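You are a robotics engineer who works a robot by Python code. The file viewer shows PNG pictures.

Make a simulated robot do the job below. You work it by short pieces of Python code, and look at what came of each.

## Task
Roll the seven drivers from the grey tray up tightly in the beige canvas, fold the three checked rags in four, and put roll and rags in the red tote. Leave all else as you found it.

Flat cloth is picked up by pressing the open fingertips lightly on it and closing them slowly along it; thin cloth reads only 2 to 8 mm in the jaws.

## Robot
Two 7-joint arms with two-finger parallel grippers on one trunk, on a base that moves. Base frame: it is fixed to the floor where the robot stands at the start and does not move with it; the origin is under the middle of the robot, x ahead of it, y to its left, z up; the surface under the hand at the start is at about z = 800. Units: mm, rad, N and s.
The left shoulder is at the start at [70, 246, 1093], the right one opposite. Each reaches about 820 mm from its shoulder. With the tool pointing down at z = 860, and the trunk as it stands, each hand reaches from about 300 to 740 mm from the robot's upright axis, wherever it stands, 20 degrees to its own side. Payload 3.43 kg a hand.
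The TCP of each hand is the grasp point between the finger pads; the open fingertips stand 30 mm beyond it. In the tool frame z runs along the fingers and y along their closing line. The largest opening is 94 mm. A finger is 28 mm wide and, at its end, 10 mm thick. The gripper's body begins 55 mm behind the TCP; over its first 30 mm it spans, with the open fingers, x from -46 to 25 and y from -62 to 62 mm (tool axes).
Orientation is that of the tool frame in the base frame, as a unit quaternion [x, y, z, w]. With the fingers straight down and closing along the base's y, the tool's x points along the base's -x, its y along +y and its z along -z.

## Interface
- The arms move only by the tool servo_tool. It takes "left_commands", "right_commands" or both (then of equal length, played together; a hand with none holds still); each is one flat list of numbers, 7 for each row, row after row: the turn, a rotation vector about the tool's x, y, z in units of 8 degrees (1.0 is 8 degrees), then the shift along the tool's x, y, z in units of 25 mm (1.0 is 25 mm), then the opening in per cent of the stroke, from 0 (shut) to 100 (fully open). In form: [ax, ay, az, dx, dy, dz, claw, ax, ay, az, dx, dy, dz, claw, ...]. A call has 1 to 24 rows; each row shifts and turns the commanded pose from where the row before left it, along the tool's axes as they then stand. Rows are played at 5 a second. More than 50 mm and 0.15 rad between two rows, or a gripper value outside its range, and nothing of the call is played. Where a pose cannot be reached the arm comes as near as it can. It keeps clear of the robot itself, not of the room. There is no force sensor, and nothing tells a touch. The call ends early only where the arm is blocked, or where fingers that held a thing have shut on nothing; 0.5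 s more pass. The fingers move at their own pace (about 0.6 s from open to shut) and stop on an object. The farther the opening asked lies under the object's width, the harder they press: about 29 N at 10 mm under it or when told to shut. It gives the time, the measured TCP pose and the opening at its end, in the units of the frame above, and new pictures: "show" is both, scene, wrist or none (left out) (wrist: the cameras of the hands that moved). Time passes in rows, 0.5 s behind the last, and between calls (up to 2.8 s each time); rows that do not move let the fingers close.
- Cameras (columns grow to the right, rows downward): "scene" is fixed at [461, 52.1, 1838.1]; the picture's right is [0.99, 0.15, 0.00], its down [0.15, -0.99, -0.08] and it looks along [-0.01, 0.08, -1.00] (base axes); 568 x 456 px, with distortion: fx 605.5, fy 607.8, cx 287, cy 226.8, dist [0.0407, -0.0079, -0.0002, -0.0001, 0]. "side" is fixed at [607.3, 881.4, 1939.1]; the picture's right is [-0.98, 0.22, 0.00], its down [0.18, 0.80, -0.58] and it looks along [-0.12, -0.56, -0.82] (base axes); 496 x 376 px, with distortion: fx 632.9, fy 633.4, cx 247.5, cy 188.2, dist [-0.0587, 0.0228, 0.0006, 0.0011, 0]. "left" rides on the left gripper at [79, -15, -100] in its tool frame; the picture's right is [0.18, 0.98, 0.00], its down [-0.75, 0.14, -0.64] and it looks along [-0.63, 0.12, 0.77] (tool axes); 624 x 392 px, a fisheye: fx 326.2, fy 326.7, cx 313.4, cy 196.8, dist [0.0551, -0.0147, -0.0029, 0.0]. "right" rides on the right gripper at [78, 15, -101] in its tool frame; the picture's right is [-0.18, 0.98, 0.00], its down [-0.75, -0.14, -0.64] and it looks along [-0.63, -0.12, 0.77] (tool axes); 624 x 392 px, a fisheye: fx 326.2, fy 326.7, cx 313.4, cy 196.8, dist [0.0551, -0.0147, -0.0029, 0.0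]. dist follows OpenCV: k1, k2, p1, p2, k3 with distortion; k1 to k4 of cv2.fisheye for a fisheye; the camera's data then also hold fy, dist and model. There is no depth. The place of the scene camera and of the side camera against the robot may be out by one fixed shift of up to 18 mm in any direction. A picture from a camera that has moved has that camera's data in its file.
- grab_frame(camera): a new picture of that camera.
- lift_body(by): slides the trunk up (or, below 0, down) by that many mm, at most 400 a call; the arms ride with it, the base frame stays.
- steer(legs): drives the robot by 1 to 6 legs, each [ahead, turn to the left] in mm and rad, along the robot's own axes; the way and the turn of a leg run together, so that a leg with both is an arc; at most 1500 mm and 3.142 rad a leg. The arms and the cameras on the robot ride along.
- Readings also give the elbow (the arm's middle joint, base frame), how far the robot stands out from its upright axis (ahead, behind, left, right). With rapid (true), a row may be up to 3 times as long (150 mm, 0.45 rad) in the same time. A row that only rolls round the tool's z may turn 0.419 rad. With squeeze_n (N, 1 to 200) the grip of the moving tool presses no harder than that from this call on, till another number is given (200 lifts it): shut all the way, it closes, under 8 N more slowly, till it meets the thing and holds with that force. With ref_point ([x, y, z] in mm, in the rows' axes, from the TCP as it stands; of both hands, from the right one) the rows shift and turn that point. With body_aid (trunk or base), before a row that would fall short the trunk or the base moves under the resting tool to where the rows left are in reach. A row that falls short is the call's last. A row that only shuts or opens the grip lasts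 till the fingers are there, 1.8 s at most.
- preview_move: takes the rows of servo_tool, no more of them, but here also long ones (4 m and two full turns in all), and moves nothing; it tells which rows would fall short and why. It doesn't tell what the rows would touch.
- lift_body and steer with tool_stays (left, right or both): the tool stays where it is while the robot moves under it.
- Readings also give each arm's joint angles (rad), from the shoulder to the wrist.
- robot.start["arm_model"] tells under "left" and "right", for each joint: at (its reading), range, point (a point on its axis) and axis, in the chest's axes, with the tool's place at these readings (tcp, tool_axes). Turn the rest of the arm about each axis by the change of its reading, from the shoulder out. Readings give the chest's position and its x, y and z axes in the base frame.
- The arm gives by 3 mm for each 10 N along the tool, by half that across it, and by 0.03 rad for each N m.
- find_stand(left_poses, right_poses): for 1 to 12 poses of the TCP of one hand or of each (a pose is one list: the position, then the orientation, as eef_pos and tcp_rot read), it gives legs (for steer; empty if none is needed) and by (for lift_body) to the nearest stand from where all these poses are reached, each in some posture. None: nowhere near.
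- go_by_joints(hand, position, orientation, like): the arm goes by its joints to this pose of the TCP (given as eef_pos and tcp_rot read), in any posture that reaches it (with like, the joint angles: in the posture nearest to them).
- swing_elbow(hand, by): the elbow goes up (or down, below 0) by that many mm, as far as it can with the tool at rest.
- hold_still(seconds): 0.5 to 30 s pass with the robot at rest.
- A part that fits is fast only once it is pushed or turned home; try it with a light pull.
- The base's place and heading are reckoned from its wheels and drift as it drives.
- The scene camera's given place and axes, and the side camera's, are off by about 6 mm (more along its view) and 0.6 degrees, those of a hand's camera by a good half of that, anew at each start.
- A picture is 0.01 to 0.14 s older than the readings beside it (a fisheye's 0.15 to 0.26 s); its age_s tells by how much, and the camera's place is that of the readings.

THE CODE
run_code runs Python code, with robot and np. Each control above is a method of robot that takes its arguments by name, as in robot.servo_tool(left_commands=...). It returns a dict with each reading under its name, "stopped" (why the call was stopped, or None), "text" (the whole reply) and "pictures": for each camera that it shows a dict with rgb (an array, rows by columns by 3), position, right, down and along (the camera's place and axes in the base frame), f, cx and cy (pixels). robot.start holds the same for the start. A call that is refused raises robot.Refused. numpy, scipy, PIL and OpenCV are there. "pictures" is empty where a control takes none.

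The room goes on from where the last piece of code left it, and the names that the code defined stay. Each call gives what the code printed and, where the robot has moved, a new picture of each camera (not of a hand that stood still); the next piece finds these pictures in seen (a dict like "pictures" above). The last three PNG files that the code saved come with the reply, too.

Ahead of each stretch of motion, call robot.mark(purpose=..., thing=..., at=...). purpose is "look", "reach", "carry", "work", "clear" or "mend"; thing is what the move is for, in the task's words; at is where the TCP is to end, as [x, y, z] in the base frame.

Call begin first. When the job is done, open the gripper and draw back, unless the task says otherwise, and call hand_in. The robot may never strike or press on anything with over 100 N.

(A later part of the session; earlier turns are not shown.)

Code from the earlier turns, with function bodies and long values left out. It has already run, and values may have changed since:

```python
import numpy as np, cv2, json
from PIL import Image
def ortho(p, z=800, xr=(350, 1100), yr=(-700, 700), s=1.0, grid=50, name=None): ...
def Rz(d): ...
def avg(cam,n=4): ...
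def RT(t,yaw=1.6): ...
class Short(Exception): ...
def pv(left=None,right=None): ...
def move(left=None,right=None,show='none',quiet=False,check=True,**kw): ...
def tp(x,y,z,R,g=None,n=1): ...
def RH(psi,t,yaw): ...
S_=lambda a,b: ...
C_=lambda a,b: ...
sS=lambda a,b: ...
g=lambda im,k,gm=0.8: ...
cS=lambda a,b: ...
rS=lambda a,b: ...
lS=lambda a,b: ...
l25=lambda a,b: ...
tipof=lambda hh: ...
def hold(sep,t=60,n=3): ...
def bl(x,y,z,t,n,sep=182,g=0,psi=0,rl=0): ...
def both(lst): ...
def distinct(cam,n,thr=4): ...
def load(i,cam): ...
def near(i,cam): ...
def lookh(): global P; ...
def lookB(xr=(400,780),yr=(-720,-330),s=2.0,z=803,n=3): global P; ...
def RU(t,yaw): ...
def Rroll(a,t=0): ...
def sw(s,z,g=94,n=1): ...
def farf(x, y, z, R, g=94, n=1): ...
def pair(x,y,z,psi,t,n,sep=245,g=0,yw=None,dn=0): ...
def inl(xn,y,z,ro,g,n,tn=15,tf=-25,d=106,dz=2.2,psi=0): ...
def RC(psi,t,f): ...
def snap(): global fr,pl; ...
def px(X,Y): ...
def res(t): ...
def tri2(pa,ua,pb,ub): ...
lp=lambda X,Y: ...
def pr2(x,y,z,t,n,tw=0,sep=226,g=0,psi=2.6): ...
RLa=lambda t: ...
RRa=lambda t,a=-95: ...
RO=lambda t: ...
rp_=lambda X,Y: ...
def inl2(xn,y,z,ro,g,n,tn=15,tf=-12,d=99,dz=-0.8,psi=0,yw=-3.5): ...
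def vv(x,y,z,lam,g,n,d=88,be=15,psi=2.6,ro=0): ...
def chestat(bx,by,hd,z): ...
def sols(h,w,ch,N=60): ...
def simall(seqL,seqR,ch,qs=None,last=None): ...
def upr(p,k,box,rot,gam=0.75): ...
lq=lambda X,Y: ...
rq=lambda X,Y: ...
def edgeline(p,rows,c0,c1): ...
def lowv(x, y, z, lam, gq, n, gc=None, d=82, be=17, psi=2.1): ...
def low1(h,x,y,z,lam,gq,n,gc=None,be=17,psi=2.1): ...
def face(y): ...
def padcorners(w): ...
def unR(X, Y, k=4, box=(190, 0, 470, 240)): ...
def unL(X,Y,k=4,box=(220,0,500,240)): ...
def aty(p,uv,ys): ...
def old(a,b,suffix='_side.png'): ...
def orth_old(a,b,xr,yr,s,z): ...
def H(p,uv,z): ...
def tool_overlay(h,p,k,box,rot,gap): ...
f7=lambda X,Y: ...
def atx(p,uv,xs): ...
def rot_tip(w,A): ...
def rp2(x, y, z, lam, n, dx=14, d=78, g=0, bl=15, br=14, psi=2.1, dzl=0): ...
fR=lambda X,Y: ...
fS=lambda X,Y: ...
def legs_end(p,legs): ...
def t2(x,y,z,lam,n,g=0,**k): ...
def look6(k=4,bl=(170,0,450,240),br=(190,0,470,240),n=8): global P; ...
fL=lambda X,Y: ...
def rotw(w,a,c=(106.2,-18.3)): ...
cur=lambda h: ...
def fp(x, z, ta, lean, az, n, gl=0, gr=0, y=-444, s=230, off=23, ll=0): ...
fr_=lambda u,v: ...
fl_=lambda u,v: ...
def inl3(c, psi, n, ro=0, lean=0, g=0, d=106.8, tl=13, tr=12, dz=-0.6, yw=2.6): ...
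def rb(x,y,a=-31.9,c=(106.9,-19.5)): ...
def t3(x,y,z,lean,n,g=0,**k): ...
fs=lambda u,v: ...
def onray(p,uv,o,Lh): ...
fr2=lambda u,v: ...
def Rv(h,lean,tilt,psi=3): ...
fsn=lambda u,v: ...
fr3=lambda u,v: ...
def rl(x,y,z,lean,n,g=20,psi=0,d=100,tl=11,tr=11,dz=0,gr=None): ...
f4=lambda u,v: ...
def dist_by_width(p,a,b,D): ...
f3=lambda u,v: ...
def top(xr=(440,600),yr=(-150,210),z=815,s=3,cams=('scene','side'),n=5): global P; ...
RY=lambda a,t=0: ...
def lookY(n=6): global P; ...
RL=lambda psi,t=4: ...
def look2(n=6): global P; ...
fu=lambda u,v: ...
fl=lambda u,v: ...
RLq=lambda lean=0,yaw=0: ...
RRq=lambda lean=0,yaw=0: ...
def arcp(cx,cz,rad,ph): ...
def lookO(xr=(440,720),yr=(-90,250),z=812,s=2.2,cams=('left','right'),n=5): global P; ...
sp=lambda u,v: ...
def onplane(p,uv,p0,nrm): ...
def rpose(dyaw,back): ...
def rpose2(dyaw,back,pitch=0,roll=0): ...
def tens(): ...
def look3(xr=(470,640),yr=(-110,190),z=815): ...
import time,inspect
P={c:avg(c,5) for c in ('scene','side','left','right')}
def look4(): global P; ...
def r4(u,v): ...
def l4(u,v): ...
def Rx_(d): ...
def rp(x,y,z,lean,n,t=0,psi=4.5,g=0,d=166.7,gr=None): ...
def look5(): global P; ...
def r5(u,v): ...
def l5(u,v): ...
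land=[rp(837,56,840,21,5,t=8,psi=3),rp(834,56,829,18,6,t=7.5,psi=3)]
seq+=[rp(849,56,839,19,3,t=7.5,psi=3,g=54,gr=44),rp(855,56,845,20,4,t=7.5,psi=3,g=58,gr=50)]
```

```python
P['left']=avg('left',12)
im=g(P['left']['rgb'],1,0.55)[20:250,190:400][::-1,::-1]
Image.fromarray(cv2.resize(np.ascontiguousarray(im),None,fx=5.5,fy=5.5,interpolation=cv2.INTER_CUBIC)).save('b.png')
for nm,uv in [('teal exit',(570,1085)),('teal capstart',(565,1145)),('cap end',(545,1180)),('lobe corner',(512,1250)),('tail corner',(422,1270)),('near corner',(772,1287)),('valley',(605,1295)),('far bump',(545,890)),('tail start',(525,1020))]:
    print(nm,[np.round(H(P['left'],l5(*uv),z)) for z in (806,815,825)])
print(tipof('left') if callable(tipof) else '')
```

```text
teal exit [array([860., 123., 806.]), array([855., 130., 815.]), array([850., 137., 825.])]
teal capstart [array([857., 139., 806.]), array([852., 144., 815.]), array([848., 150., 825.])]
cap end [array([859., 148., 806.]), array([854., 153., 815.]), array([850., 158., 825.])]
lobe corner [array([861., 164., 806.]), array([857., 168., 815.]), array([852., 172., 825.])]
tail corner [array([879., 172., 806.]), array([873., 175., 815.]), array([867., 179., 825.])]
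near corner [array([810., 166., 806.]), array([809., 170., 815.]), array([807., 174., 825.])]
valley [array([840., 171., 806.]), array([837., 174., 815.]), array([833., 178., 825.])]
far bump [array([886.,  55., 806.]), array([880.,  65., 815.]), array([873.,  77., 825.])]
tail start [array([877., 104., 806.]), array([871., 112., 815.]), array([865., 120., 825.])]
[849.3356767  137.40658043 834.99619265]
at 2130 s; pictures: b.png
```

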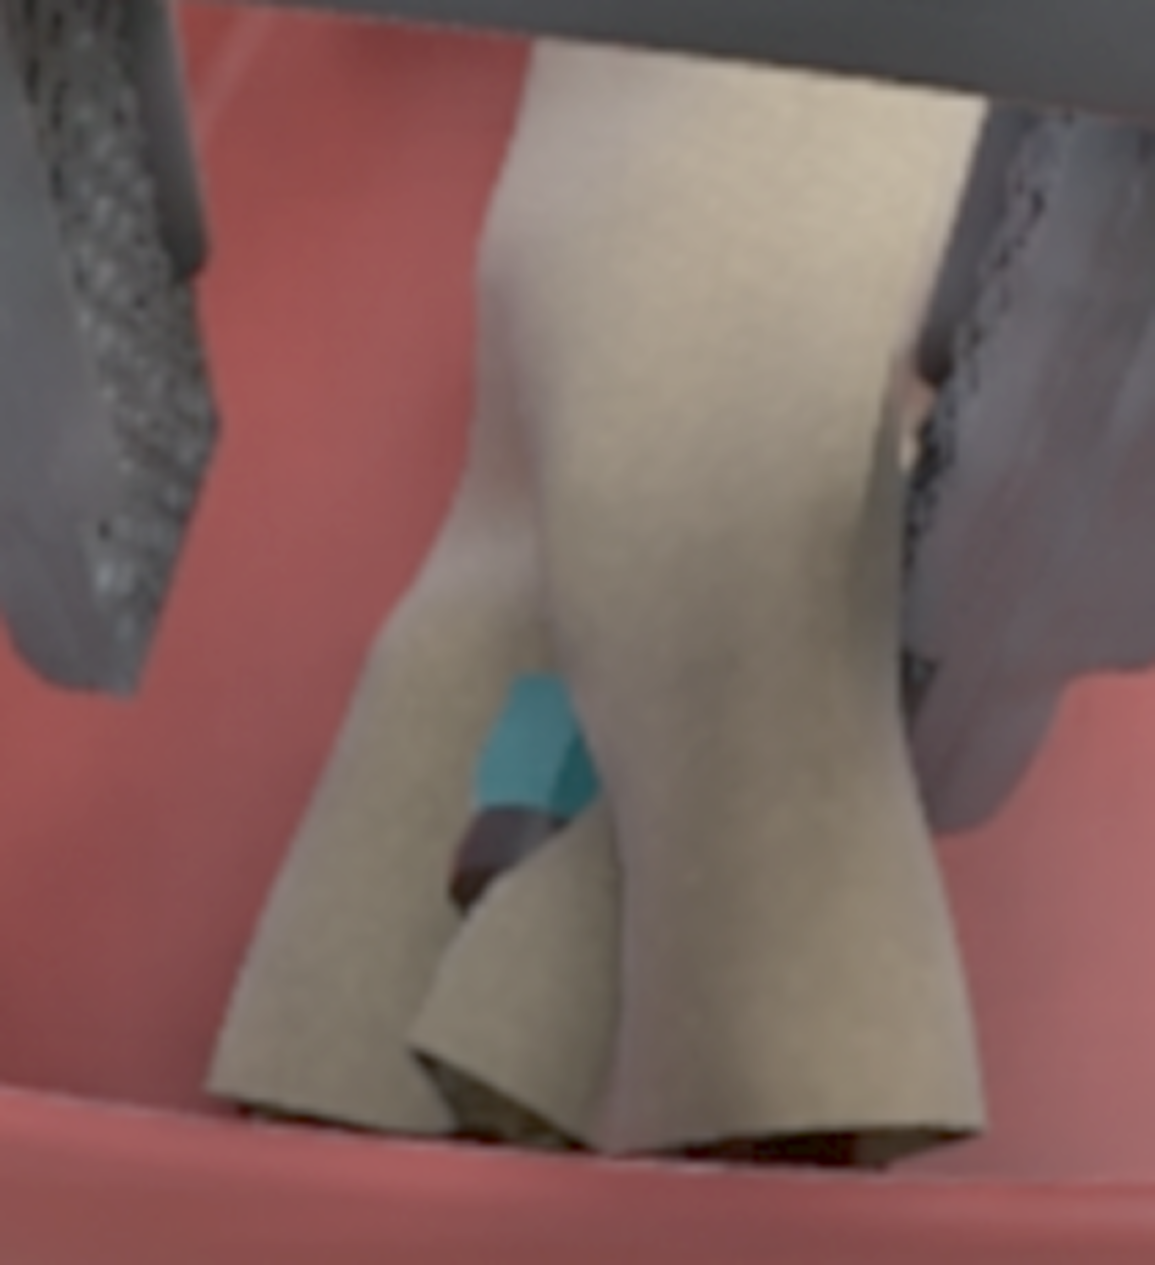

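```python
robot.mark(purpose='work',thing='canvas roll, rolled further onto its tail',at=[855,140,862])
M=Rz(3)@Rx_(-7.5)
L=[tp(857,137.5,835.5,M@RT(21.5,0),58,4),tp(866,138,835.5,M@RT(23,0),58,5)]
try: move(L,None)
except Short as e: print(e)
def lookL(n=8):
    P['left']=avg('left',n)
    im=g(P['left']['rgb'],1,0.55)[10:250,170:450][::-1,::-1]
    Image.fromarray(cv2.resize(np.ascontiguousarray(im),None,fx=4,fy=4,interpolation=cv2.INTER_CUBIC)).save('b.png')
def lL(u,v): return 449-u/4,249-v/4
lookL()
```

```text
rows 9 t 2132.1
left pos [854.2 139.8 863.9] err [ 0.1 -1.2  1. ] angerr 0.007 gap 57.4 q [1.71, 0.087, 1.213, 0.588, -0.909, -1.283, -0.745] elbow [458.0, 255.0, 1051.0]
at 2132 s; pictures: scene, left, side, b.png
```

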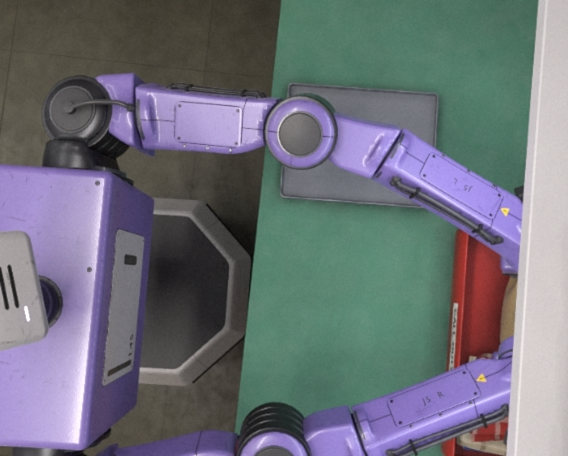

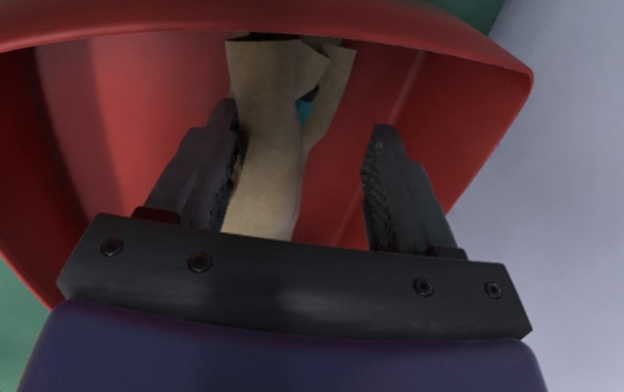

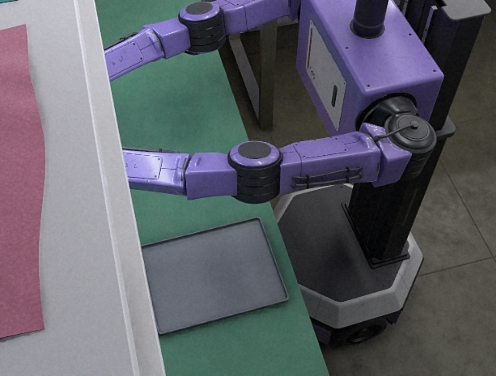

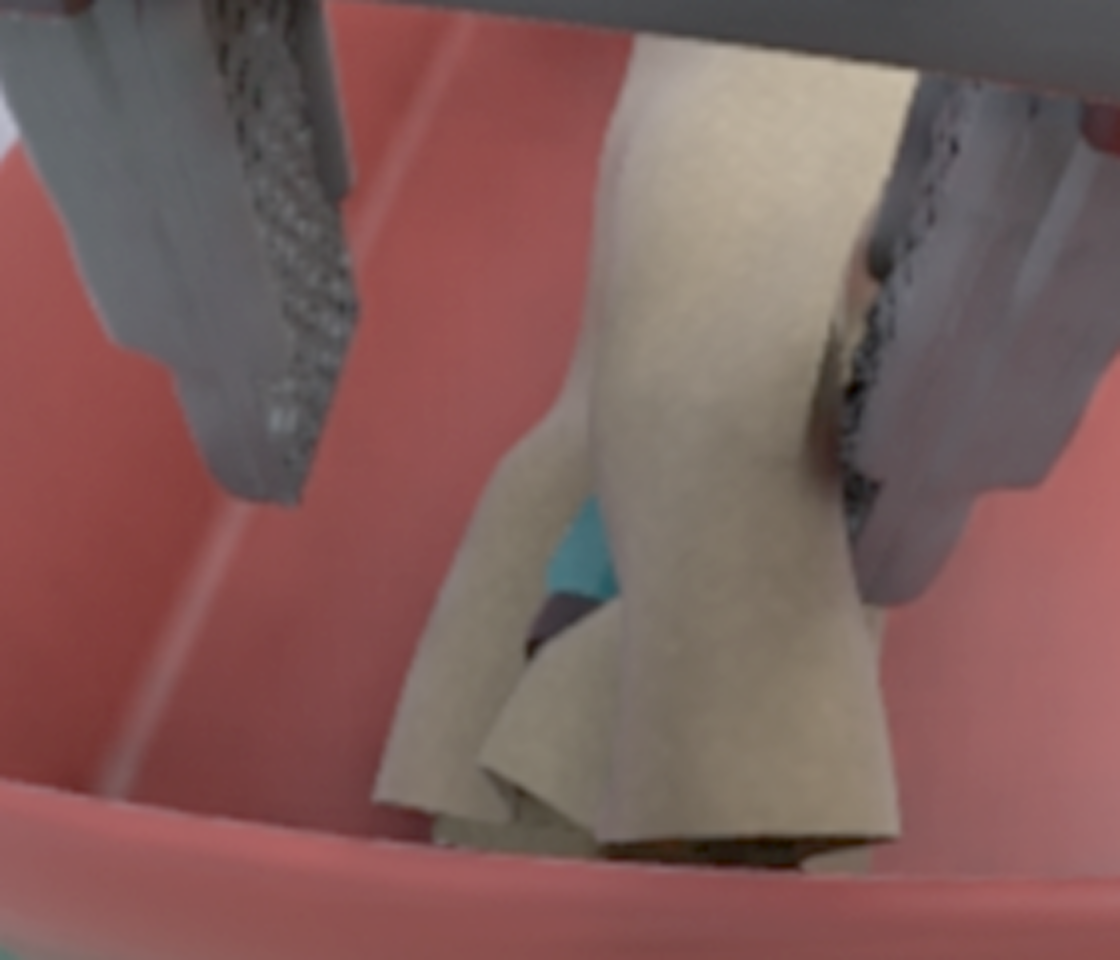

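```python
robot.mark(purpose='clear',thing='canvas roll in the red tote',at=[835,140,930])
M=Rz(3)@Rx_(-7.5);M2=Rz(3)@Rx_(-3)
L=[tp(860,139,850,M@RT(23,0),64,4),tp(853,140,872,M@RT(23,0),72,3),tp(850,135,897,M2@RT(24,0),80,4)]
R_=[tp(854,-26,869,M@RU(21,0),58,4),tp(848,-26,888,M@RU(22,0),70,3),tp(843,-32,908,M2@RU(23,0),80,4)]
try: move(L,R_)
except Short as e: print(e)
look5()
Image.fromarray(g(ortho(P['scene'],825,(720,880),(-190,230),2.6,grid=20),1,0.9)).save('a.png')
```

```text
rows 11 t 2135.0
left pos [838.2 134.9 925.6] err [ 0.5 -0.9  1.2] angerr 0.004 gap 78.6 q [1.847, 0.131, 1.213, 0.742, -0.934, -1.396, -0.6] elbow [450.0, 268.0, 1089.0]
right pos [831.1 -32.  936.6] err [-0.1 -0.8  1. ] angerr 0.006 gap 80.3 q [1.593, 0.099, 1.887, 0.808, 0.469, 1.864, 1.653] elbow [502.0, -234.0, 1036.0]
at 2135 s; pictures: scene, right, left, side, c.png, a.png
```

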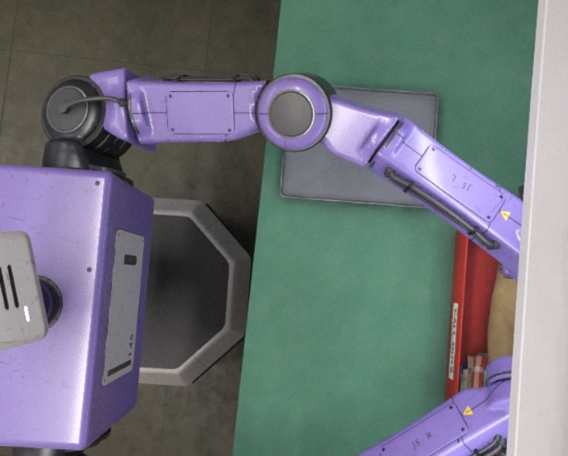

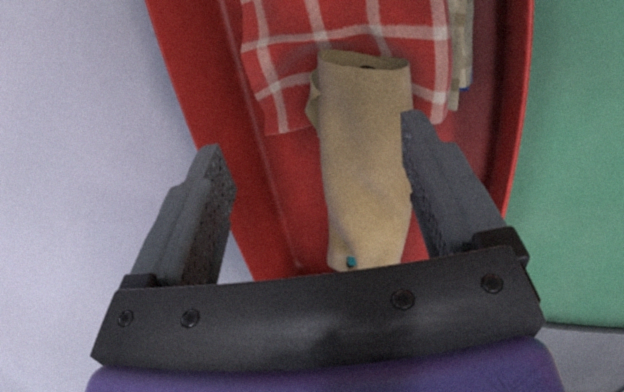

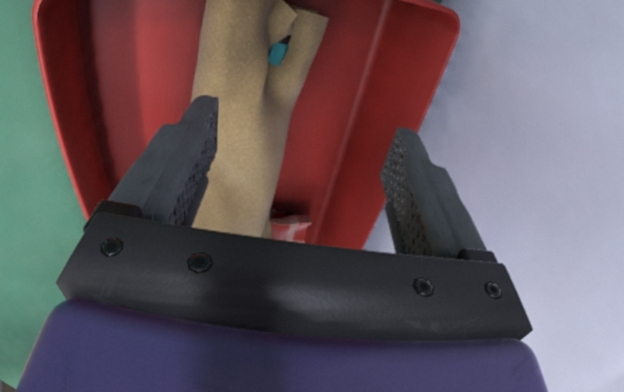

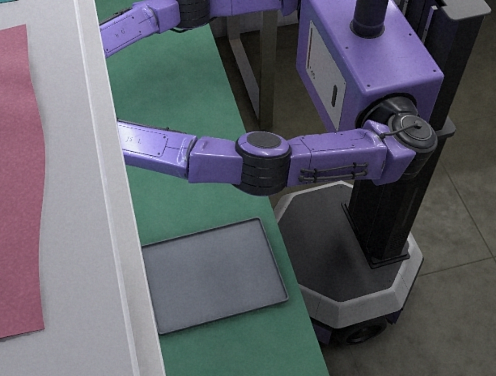

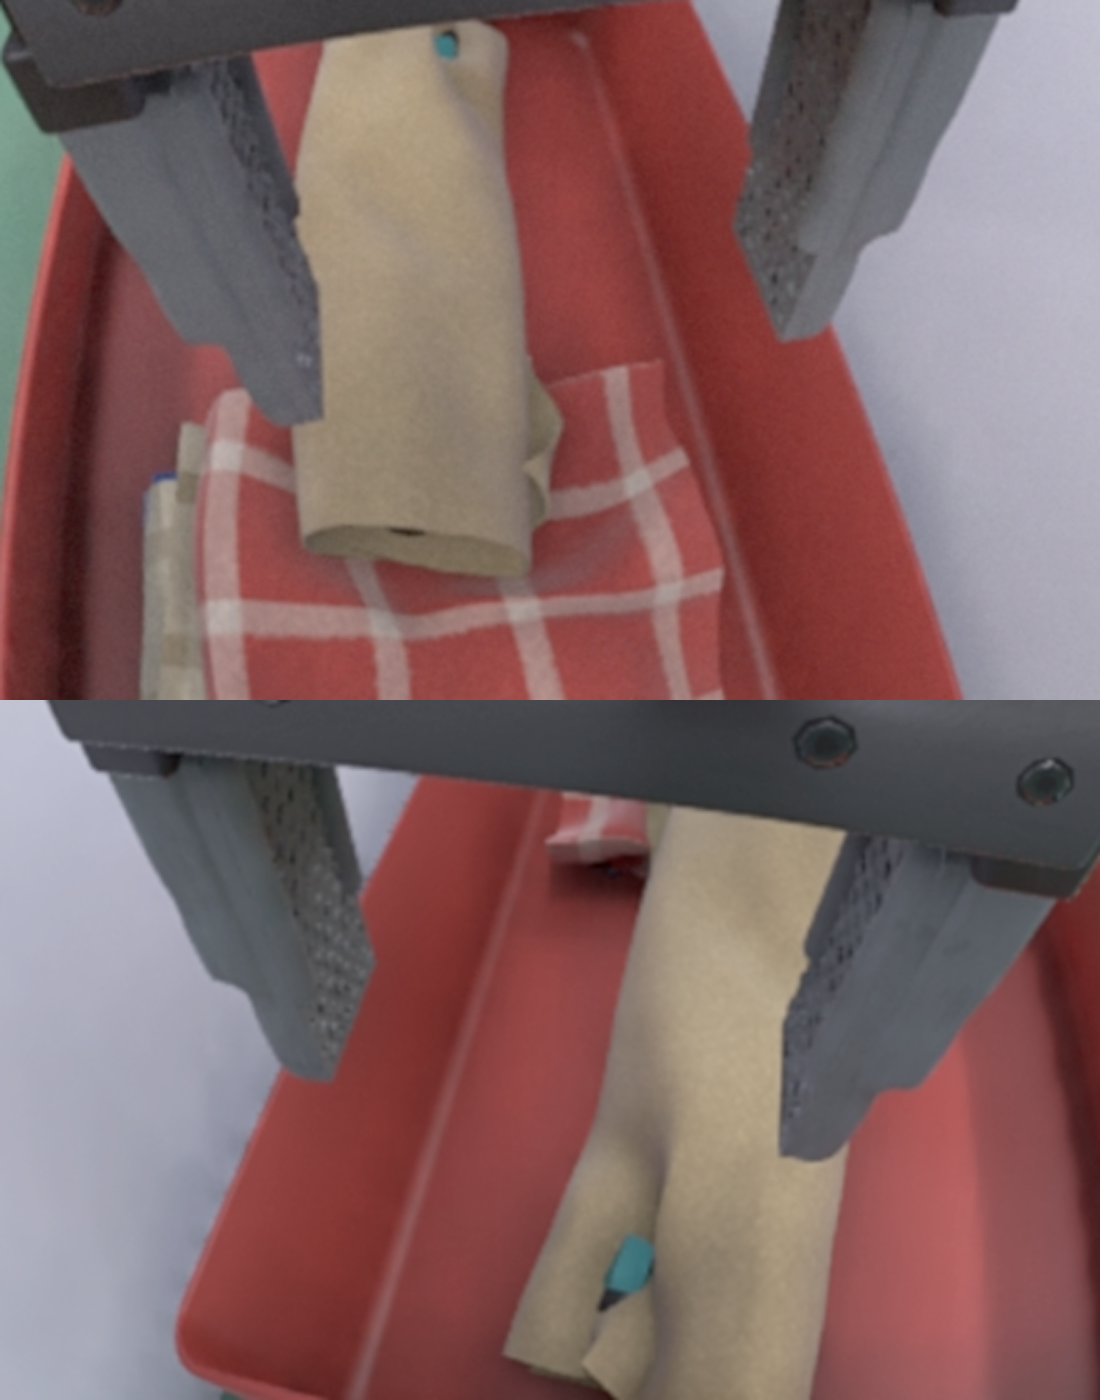

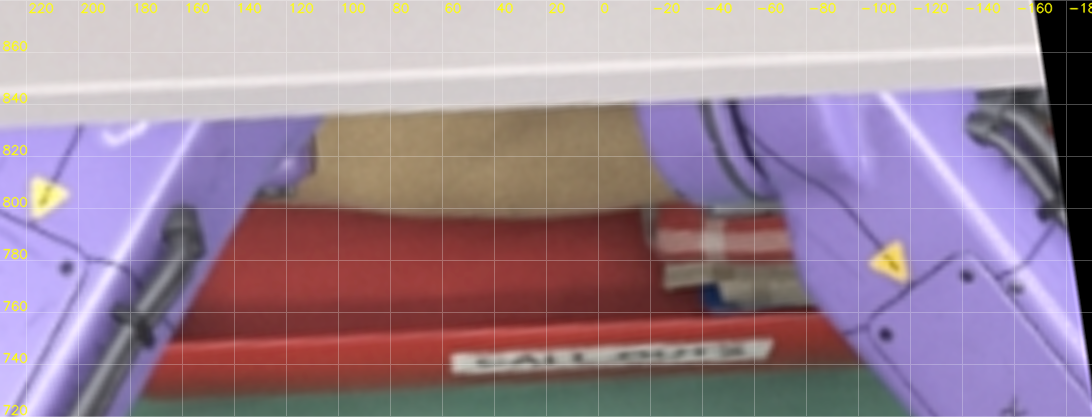

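```python
for nm,uv,z in [('near end',(303,540),835),('far end',(530,565),835),('near 1',(293,430),830),('far 1',(527,400),828),('near mid',(297,200),818),('far mid',(510,200),815),('tail',(562,425),826)]:
    print('R',nm,np.round(H(P['right'],r5(*uv),z)))
for nm,uv,z in [('near end',(808,1395),815),('far end',(503,1355),810),('near',(845,1170),815),('far',(588,1150),812),('far mid',(640,900),820),('teal',(632,1245),818),('cap',(603,1308),818),('lobe',(583,1362),820)]:
    print('L',nm,np.round(H(P['left'],l5(*uv),z)))
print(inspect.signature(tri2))
try: print(tri2(P['left'],l5(632,1245),P['right'],r5(447,54)))
except Exception as e: print(e)
```

```text
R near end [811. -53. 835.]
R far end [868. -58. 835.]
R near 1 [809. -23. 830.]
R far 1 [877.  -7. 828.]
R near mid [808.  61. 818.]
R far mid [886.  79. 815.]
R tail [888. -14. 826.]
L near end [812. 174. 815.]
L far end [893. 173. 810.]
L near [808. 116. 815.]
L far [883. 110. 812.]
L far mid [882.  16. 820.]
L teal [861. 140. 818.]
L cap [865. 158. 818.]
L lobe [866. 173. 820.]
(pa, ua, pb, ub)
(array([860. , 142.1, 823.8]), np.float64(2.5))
at 2135 s; pictures: none, as the robot has not moved
```

```python
P['left']=avg('left',10);P['right']=avg('right',10)
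a=cv2.resize(np.ascontiguousarray(g(P['right']['rgb'],1,0.8)[30:280,270:450][::-1,::-1]),None,fx=4,fy=4,interpolation=cv2.INTER_CUBIC)
b=cv2.resize(np.ascontiguousarray(g(P['left']['rgb'],1,0.8)[0:250,170:350][::-1,::-1]),None,fx=4,fy=4,interpolation=cv2.INTER_CUBIC)
Image.fromarray(np.hstack([a,b])).save('c.png')
```

```text
at 2135 s; pictures: c.png
```

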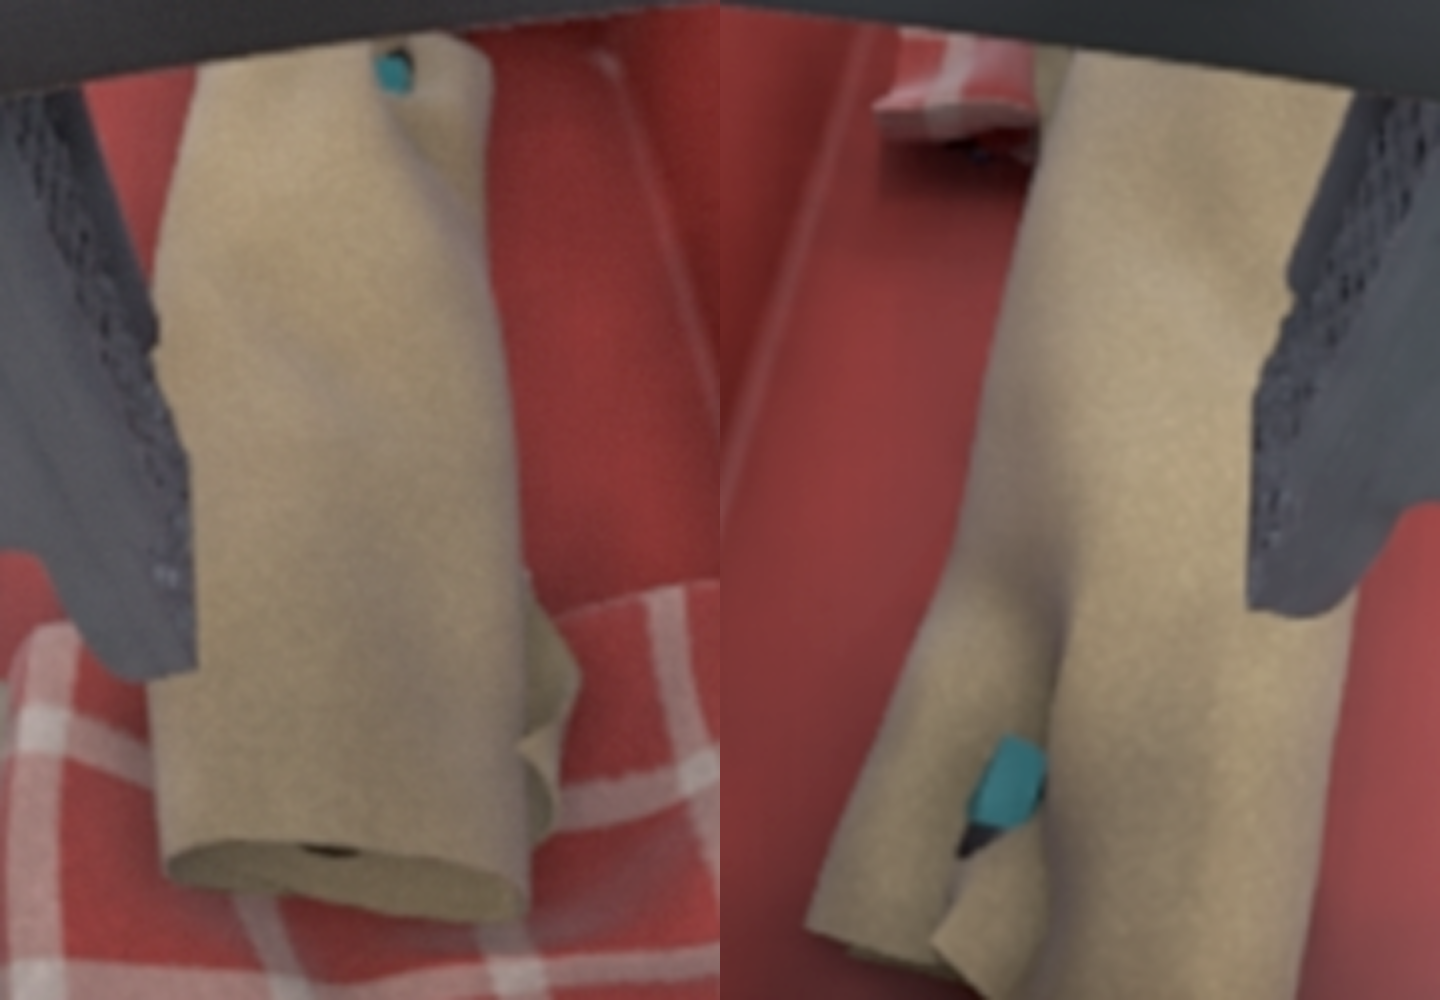

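```python
robot.mark(purpose='clear',thing='hands away from the red tote',at=[560,240,960])
L=[tp(835,137,918,Rz(3)@RT(24,0),80,3),tp(770,150,930,Rz(3)@RT(22,0),80,4),tp(680,185,932,Rz(3)@RT(16,0),80,5),tp(600,225,932,Rz(3)@RT(10,0),80,5),tp(565,245,932,Rz(3)@RT(7,0),80,3)]
R_=[tp(830,-36,922,Rz(3)@RU(23,0),80,3),tp(772,-58,930,Rz(3)@RU(21,0),80,4),tp(688,-110,932,Rz(3)@RU(16,0),80,5),tp(612,-165,932,Rz(3)@RU(10,0),80,5),tp(580,-190,932,Rz(3)@RU(7,0),80,3)]
try: move(L,R_)
except Short as e: print(e)
P={c:avg(c,6) for c in ('scene','side','left','right')}
s0=robot.start['pictures']['scene']['rgb']
Image.fromarray(cv2.resize(np.hstack([s0[:,200:],g(P['scene']['rgb'],1,1)[:,200:]]).astype(np.uint8),None,fx=2,fy=2,interpolation=cv2.INTER_CUBIC)).save('a.png')
s1=robot.start['pictures']['side']['rgb']
Image.fromarray(cv2.resize(np.hstack([s1,g(P['side']['rgb'],1,1)]).astype(np.uint8),None,fx=1.5,fy=1.5,interpolation=cv2.INTER_CUBIC)).save('b.png')
```

```text
rows 20 t 2139.6
left pos [561.4 244.  962.9] err [ 0.1 -0.8  1.1] angerr 0.006 gap 78.6 q [2.396, 0.96, 1.021, 1.995, -0.656, -1.765, -0.155] elbow [288.0, 467.0, 1148.0]
right pos [ 575.9 -190.4  962.6] err [-0.4 -0.2  0.8] angerr 0.004 gap 80.3 q [1.571, 1.005, 1.969, 2.079, 0.759, 2.374, 1.784] elbow [410.0, -471.0, 1032.0]
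at 2140 s; pictures: scene, right, left, side, a.png, b.png
```

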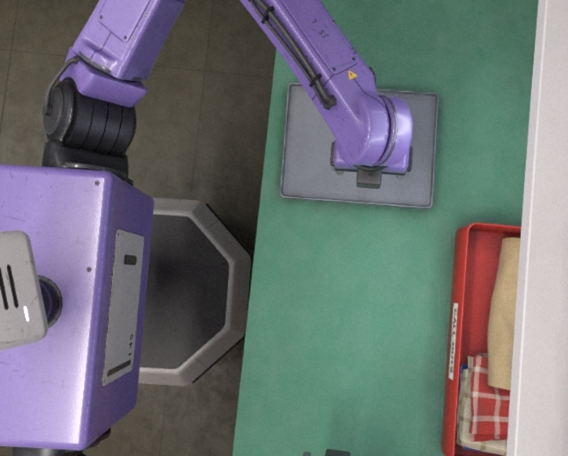

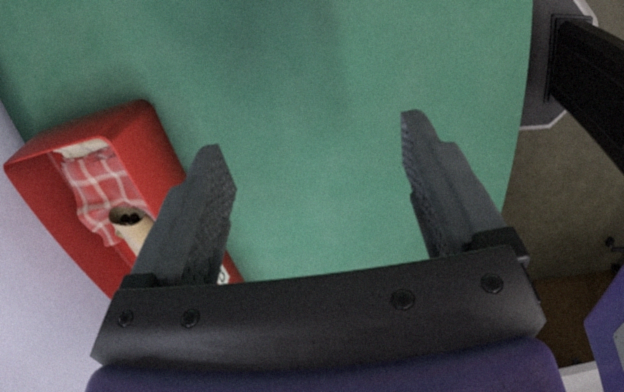

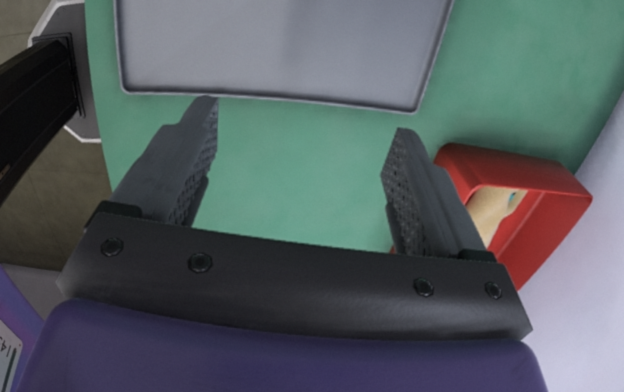

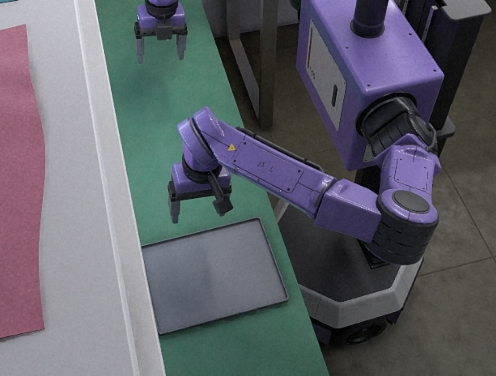

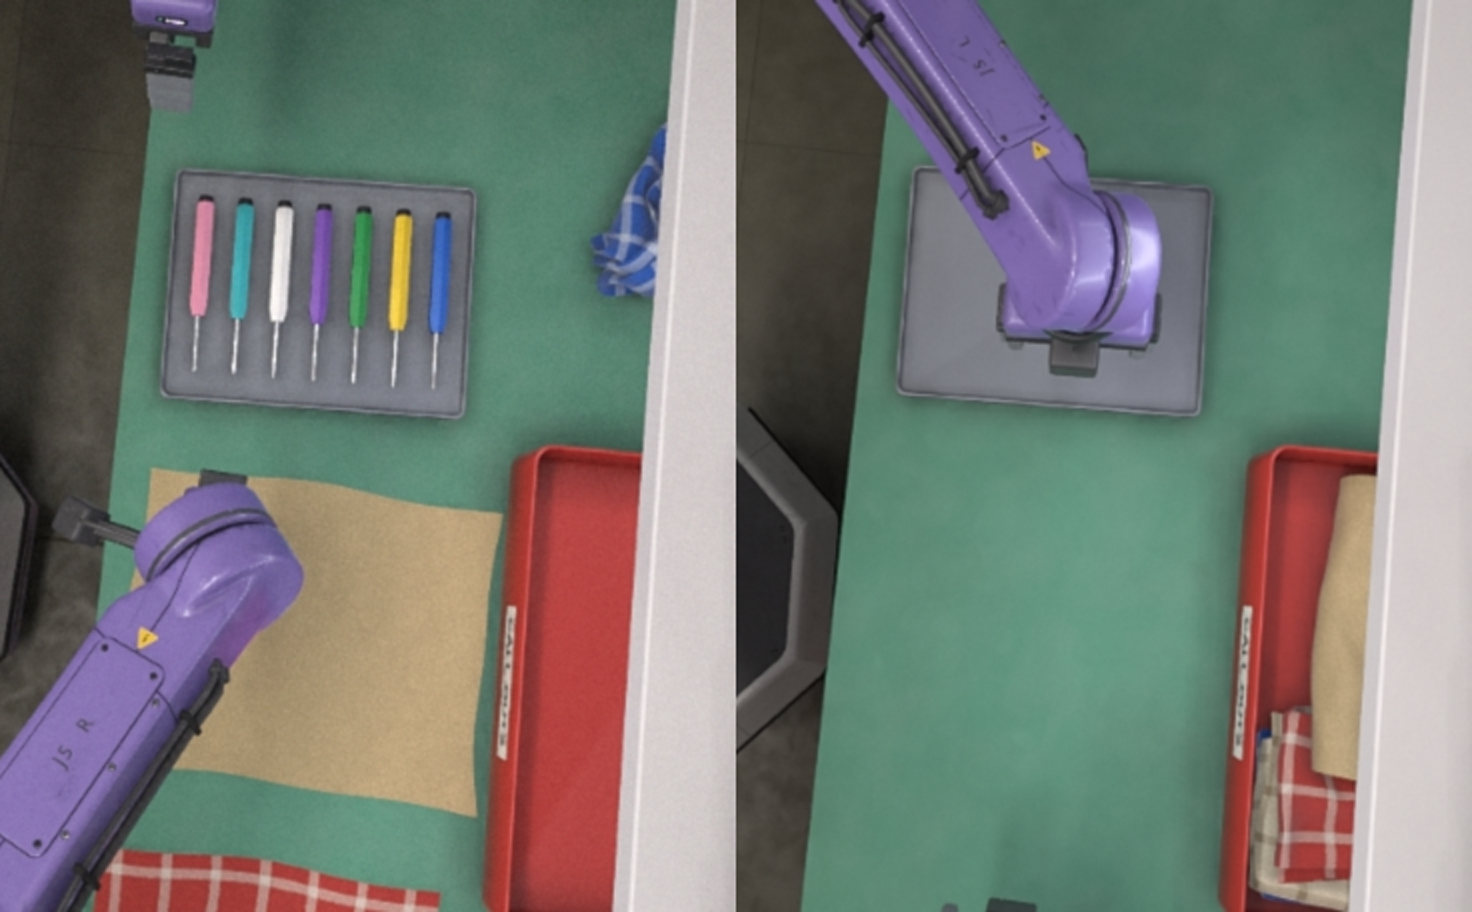

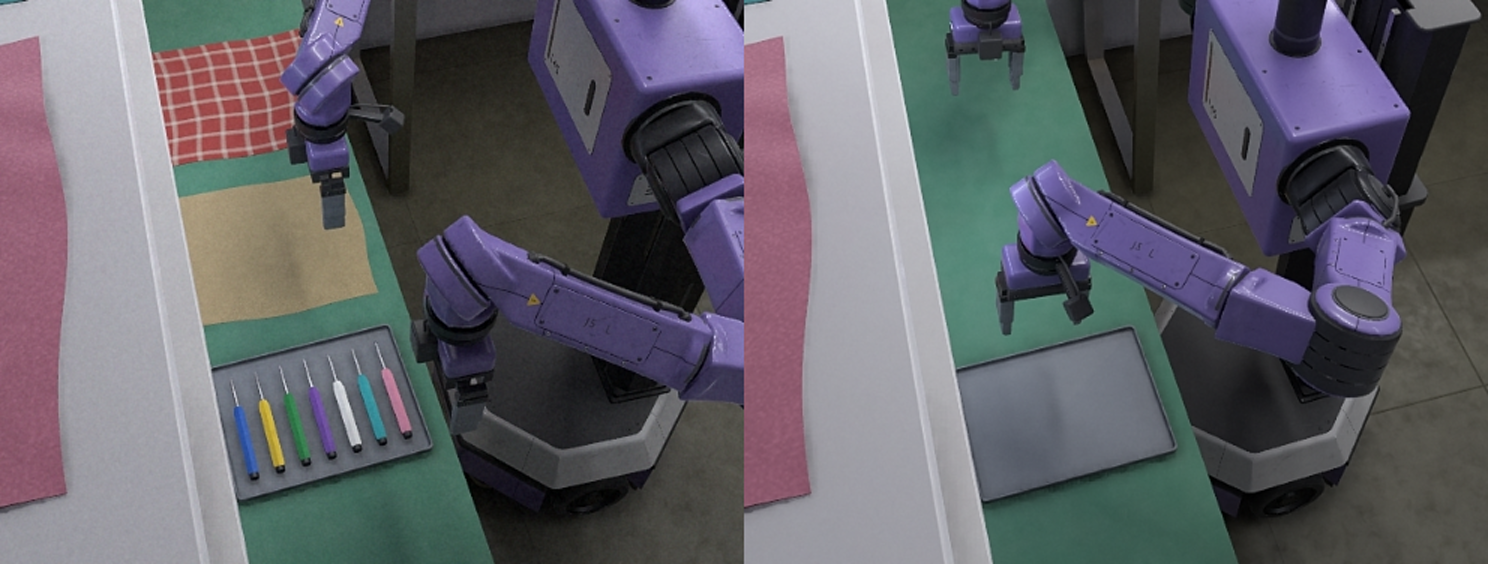

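Request:
hand_in()

```text
Handed in.
```

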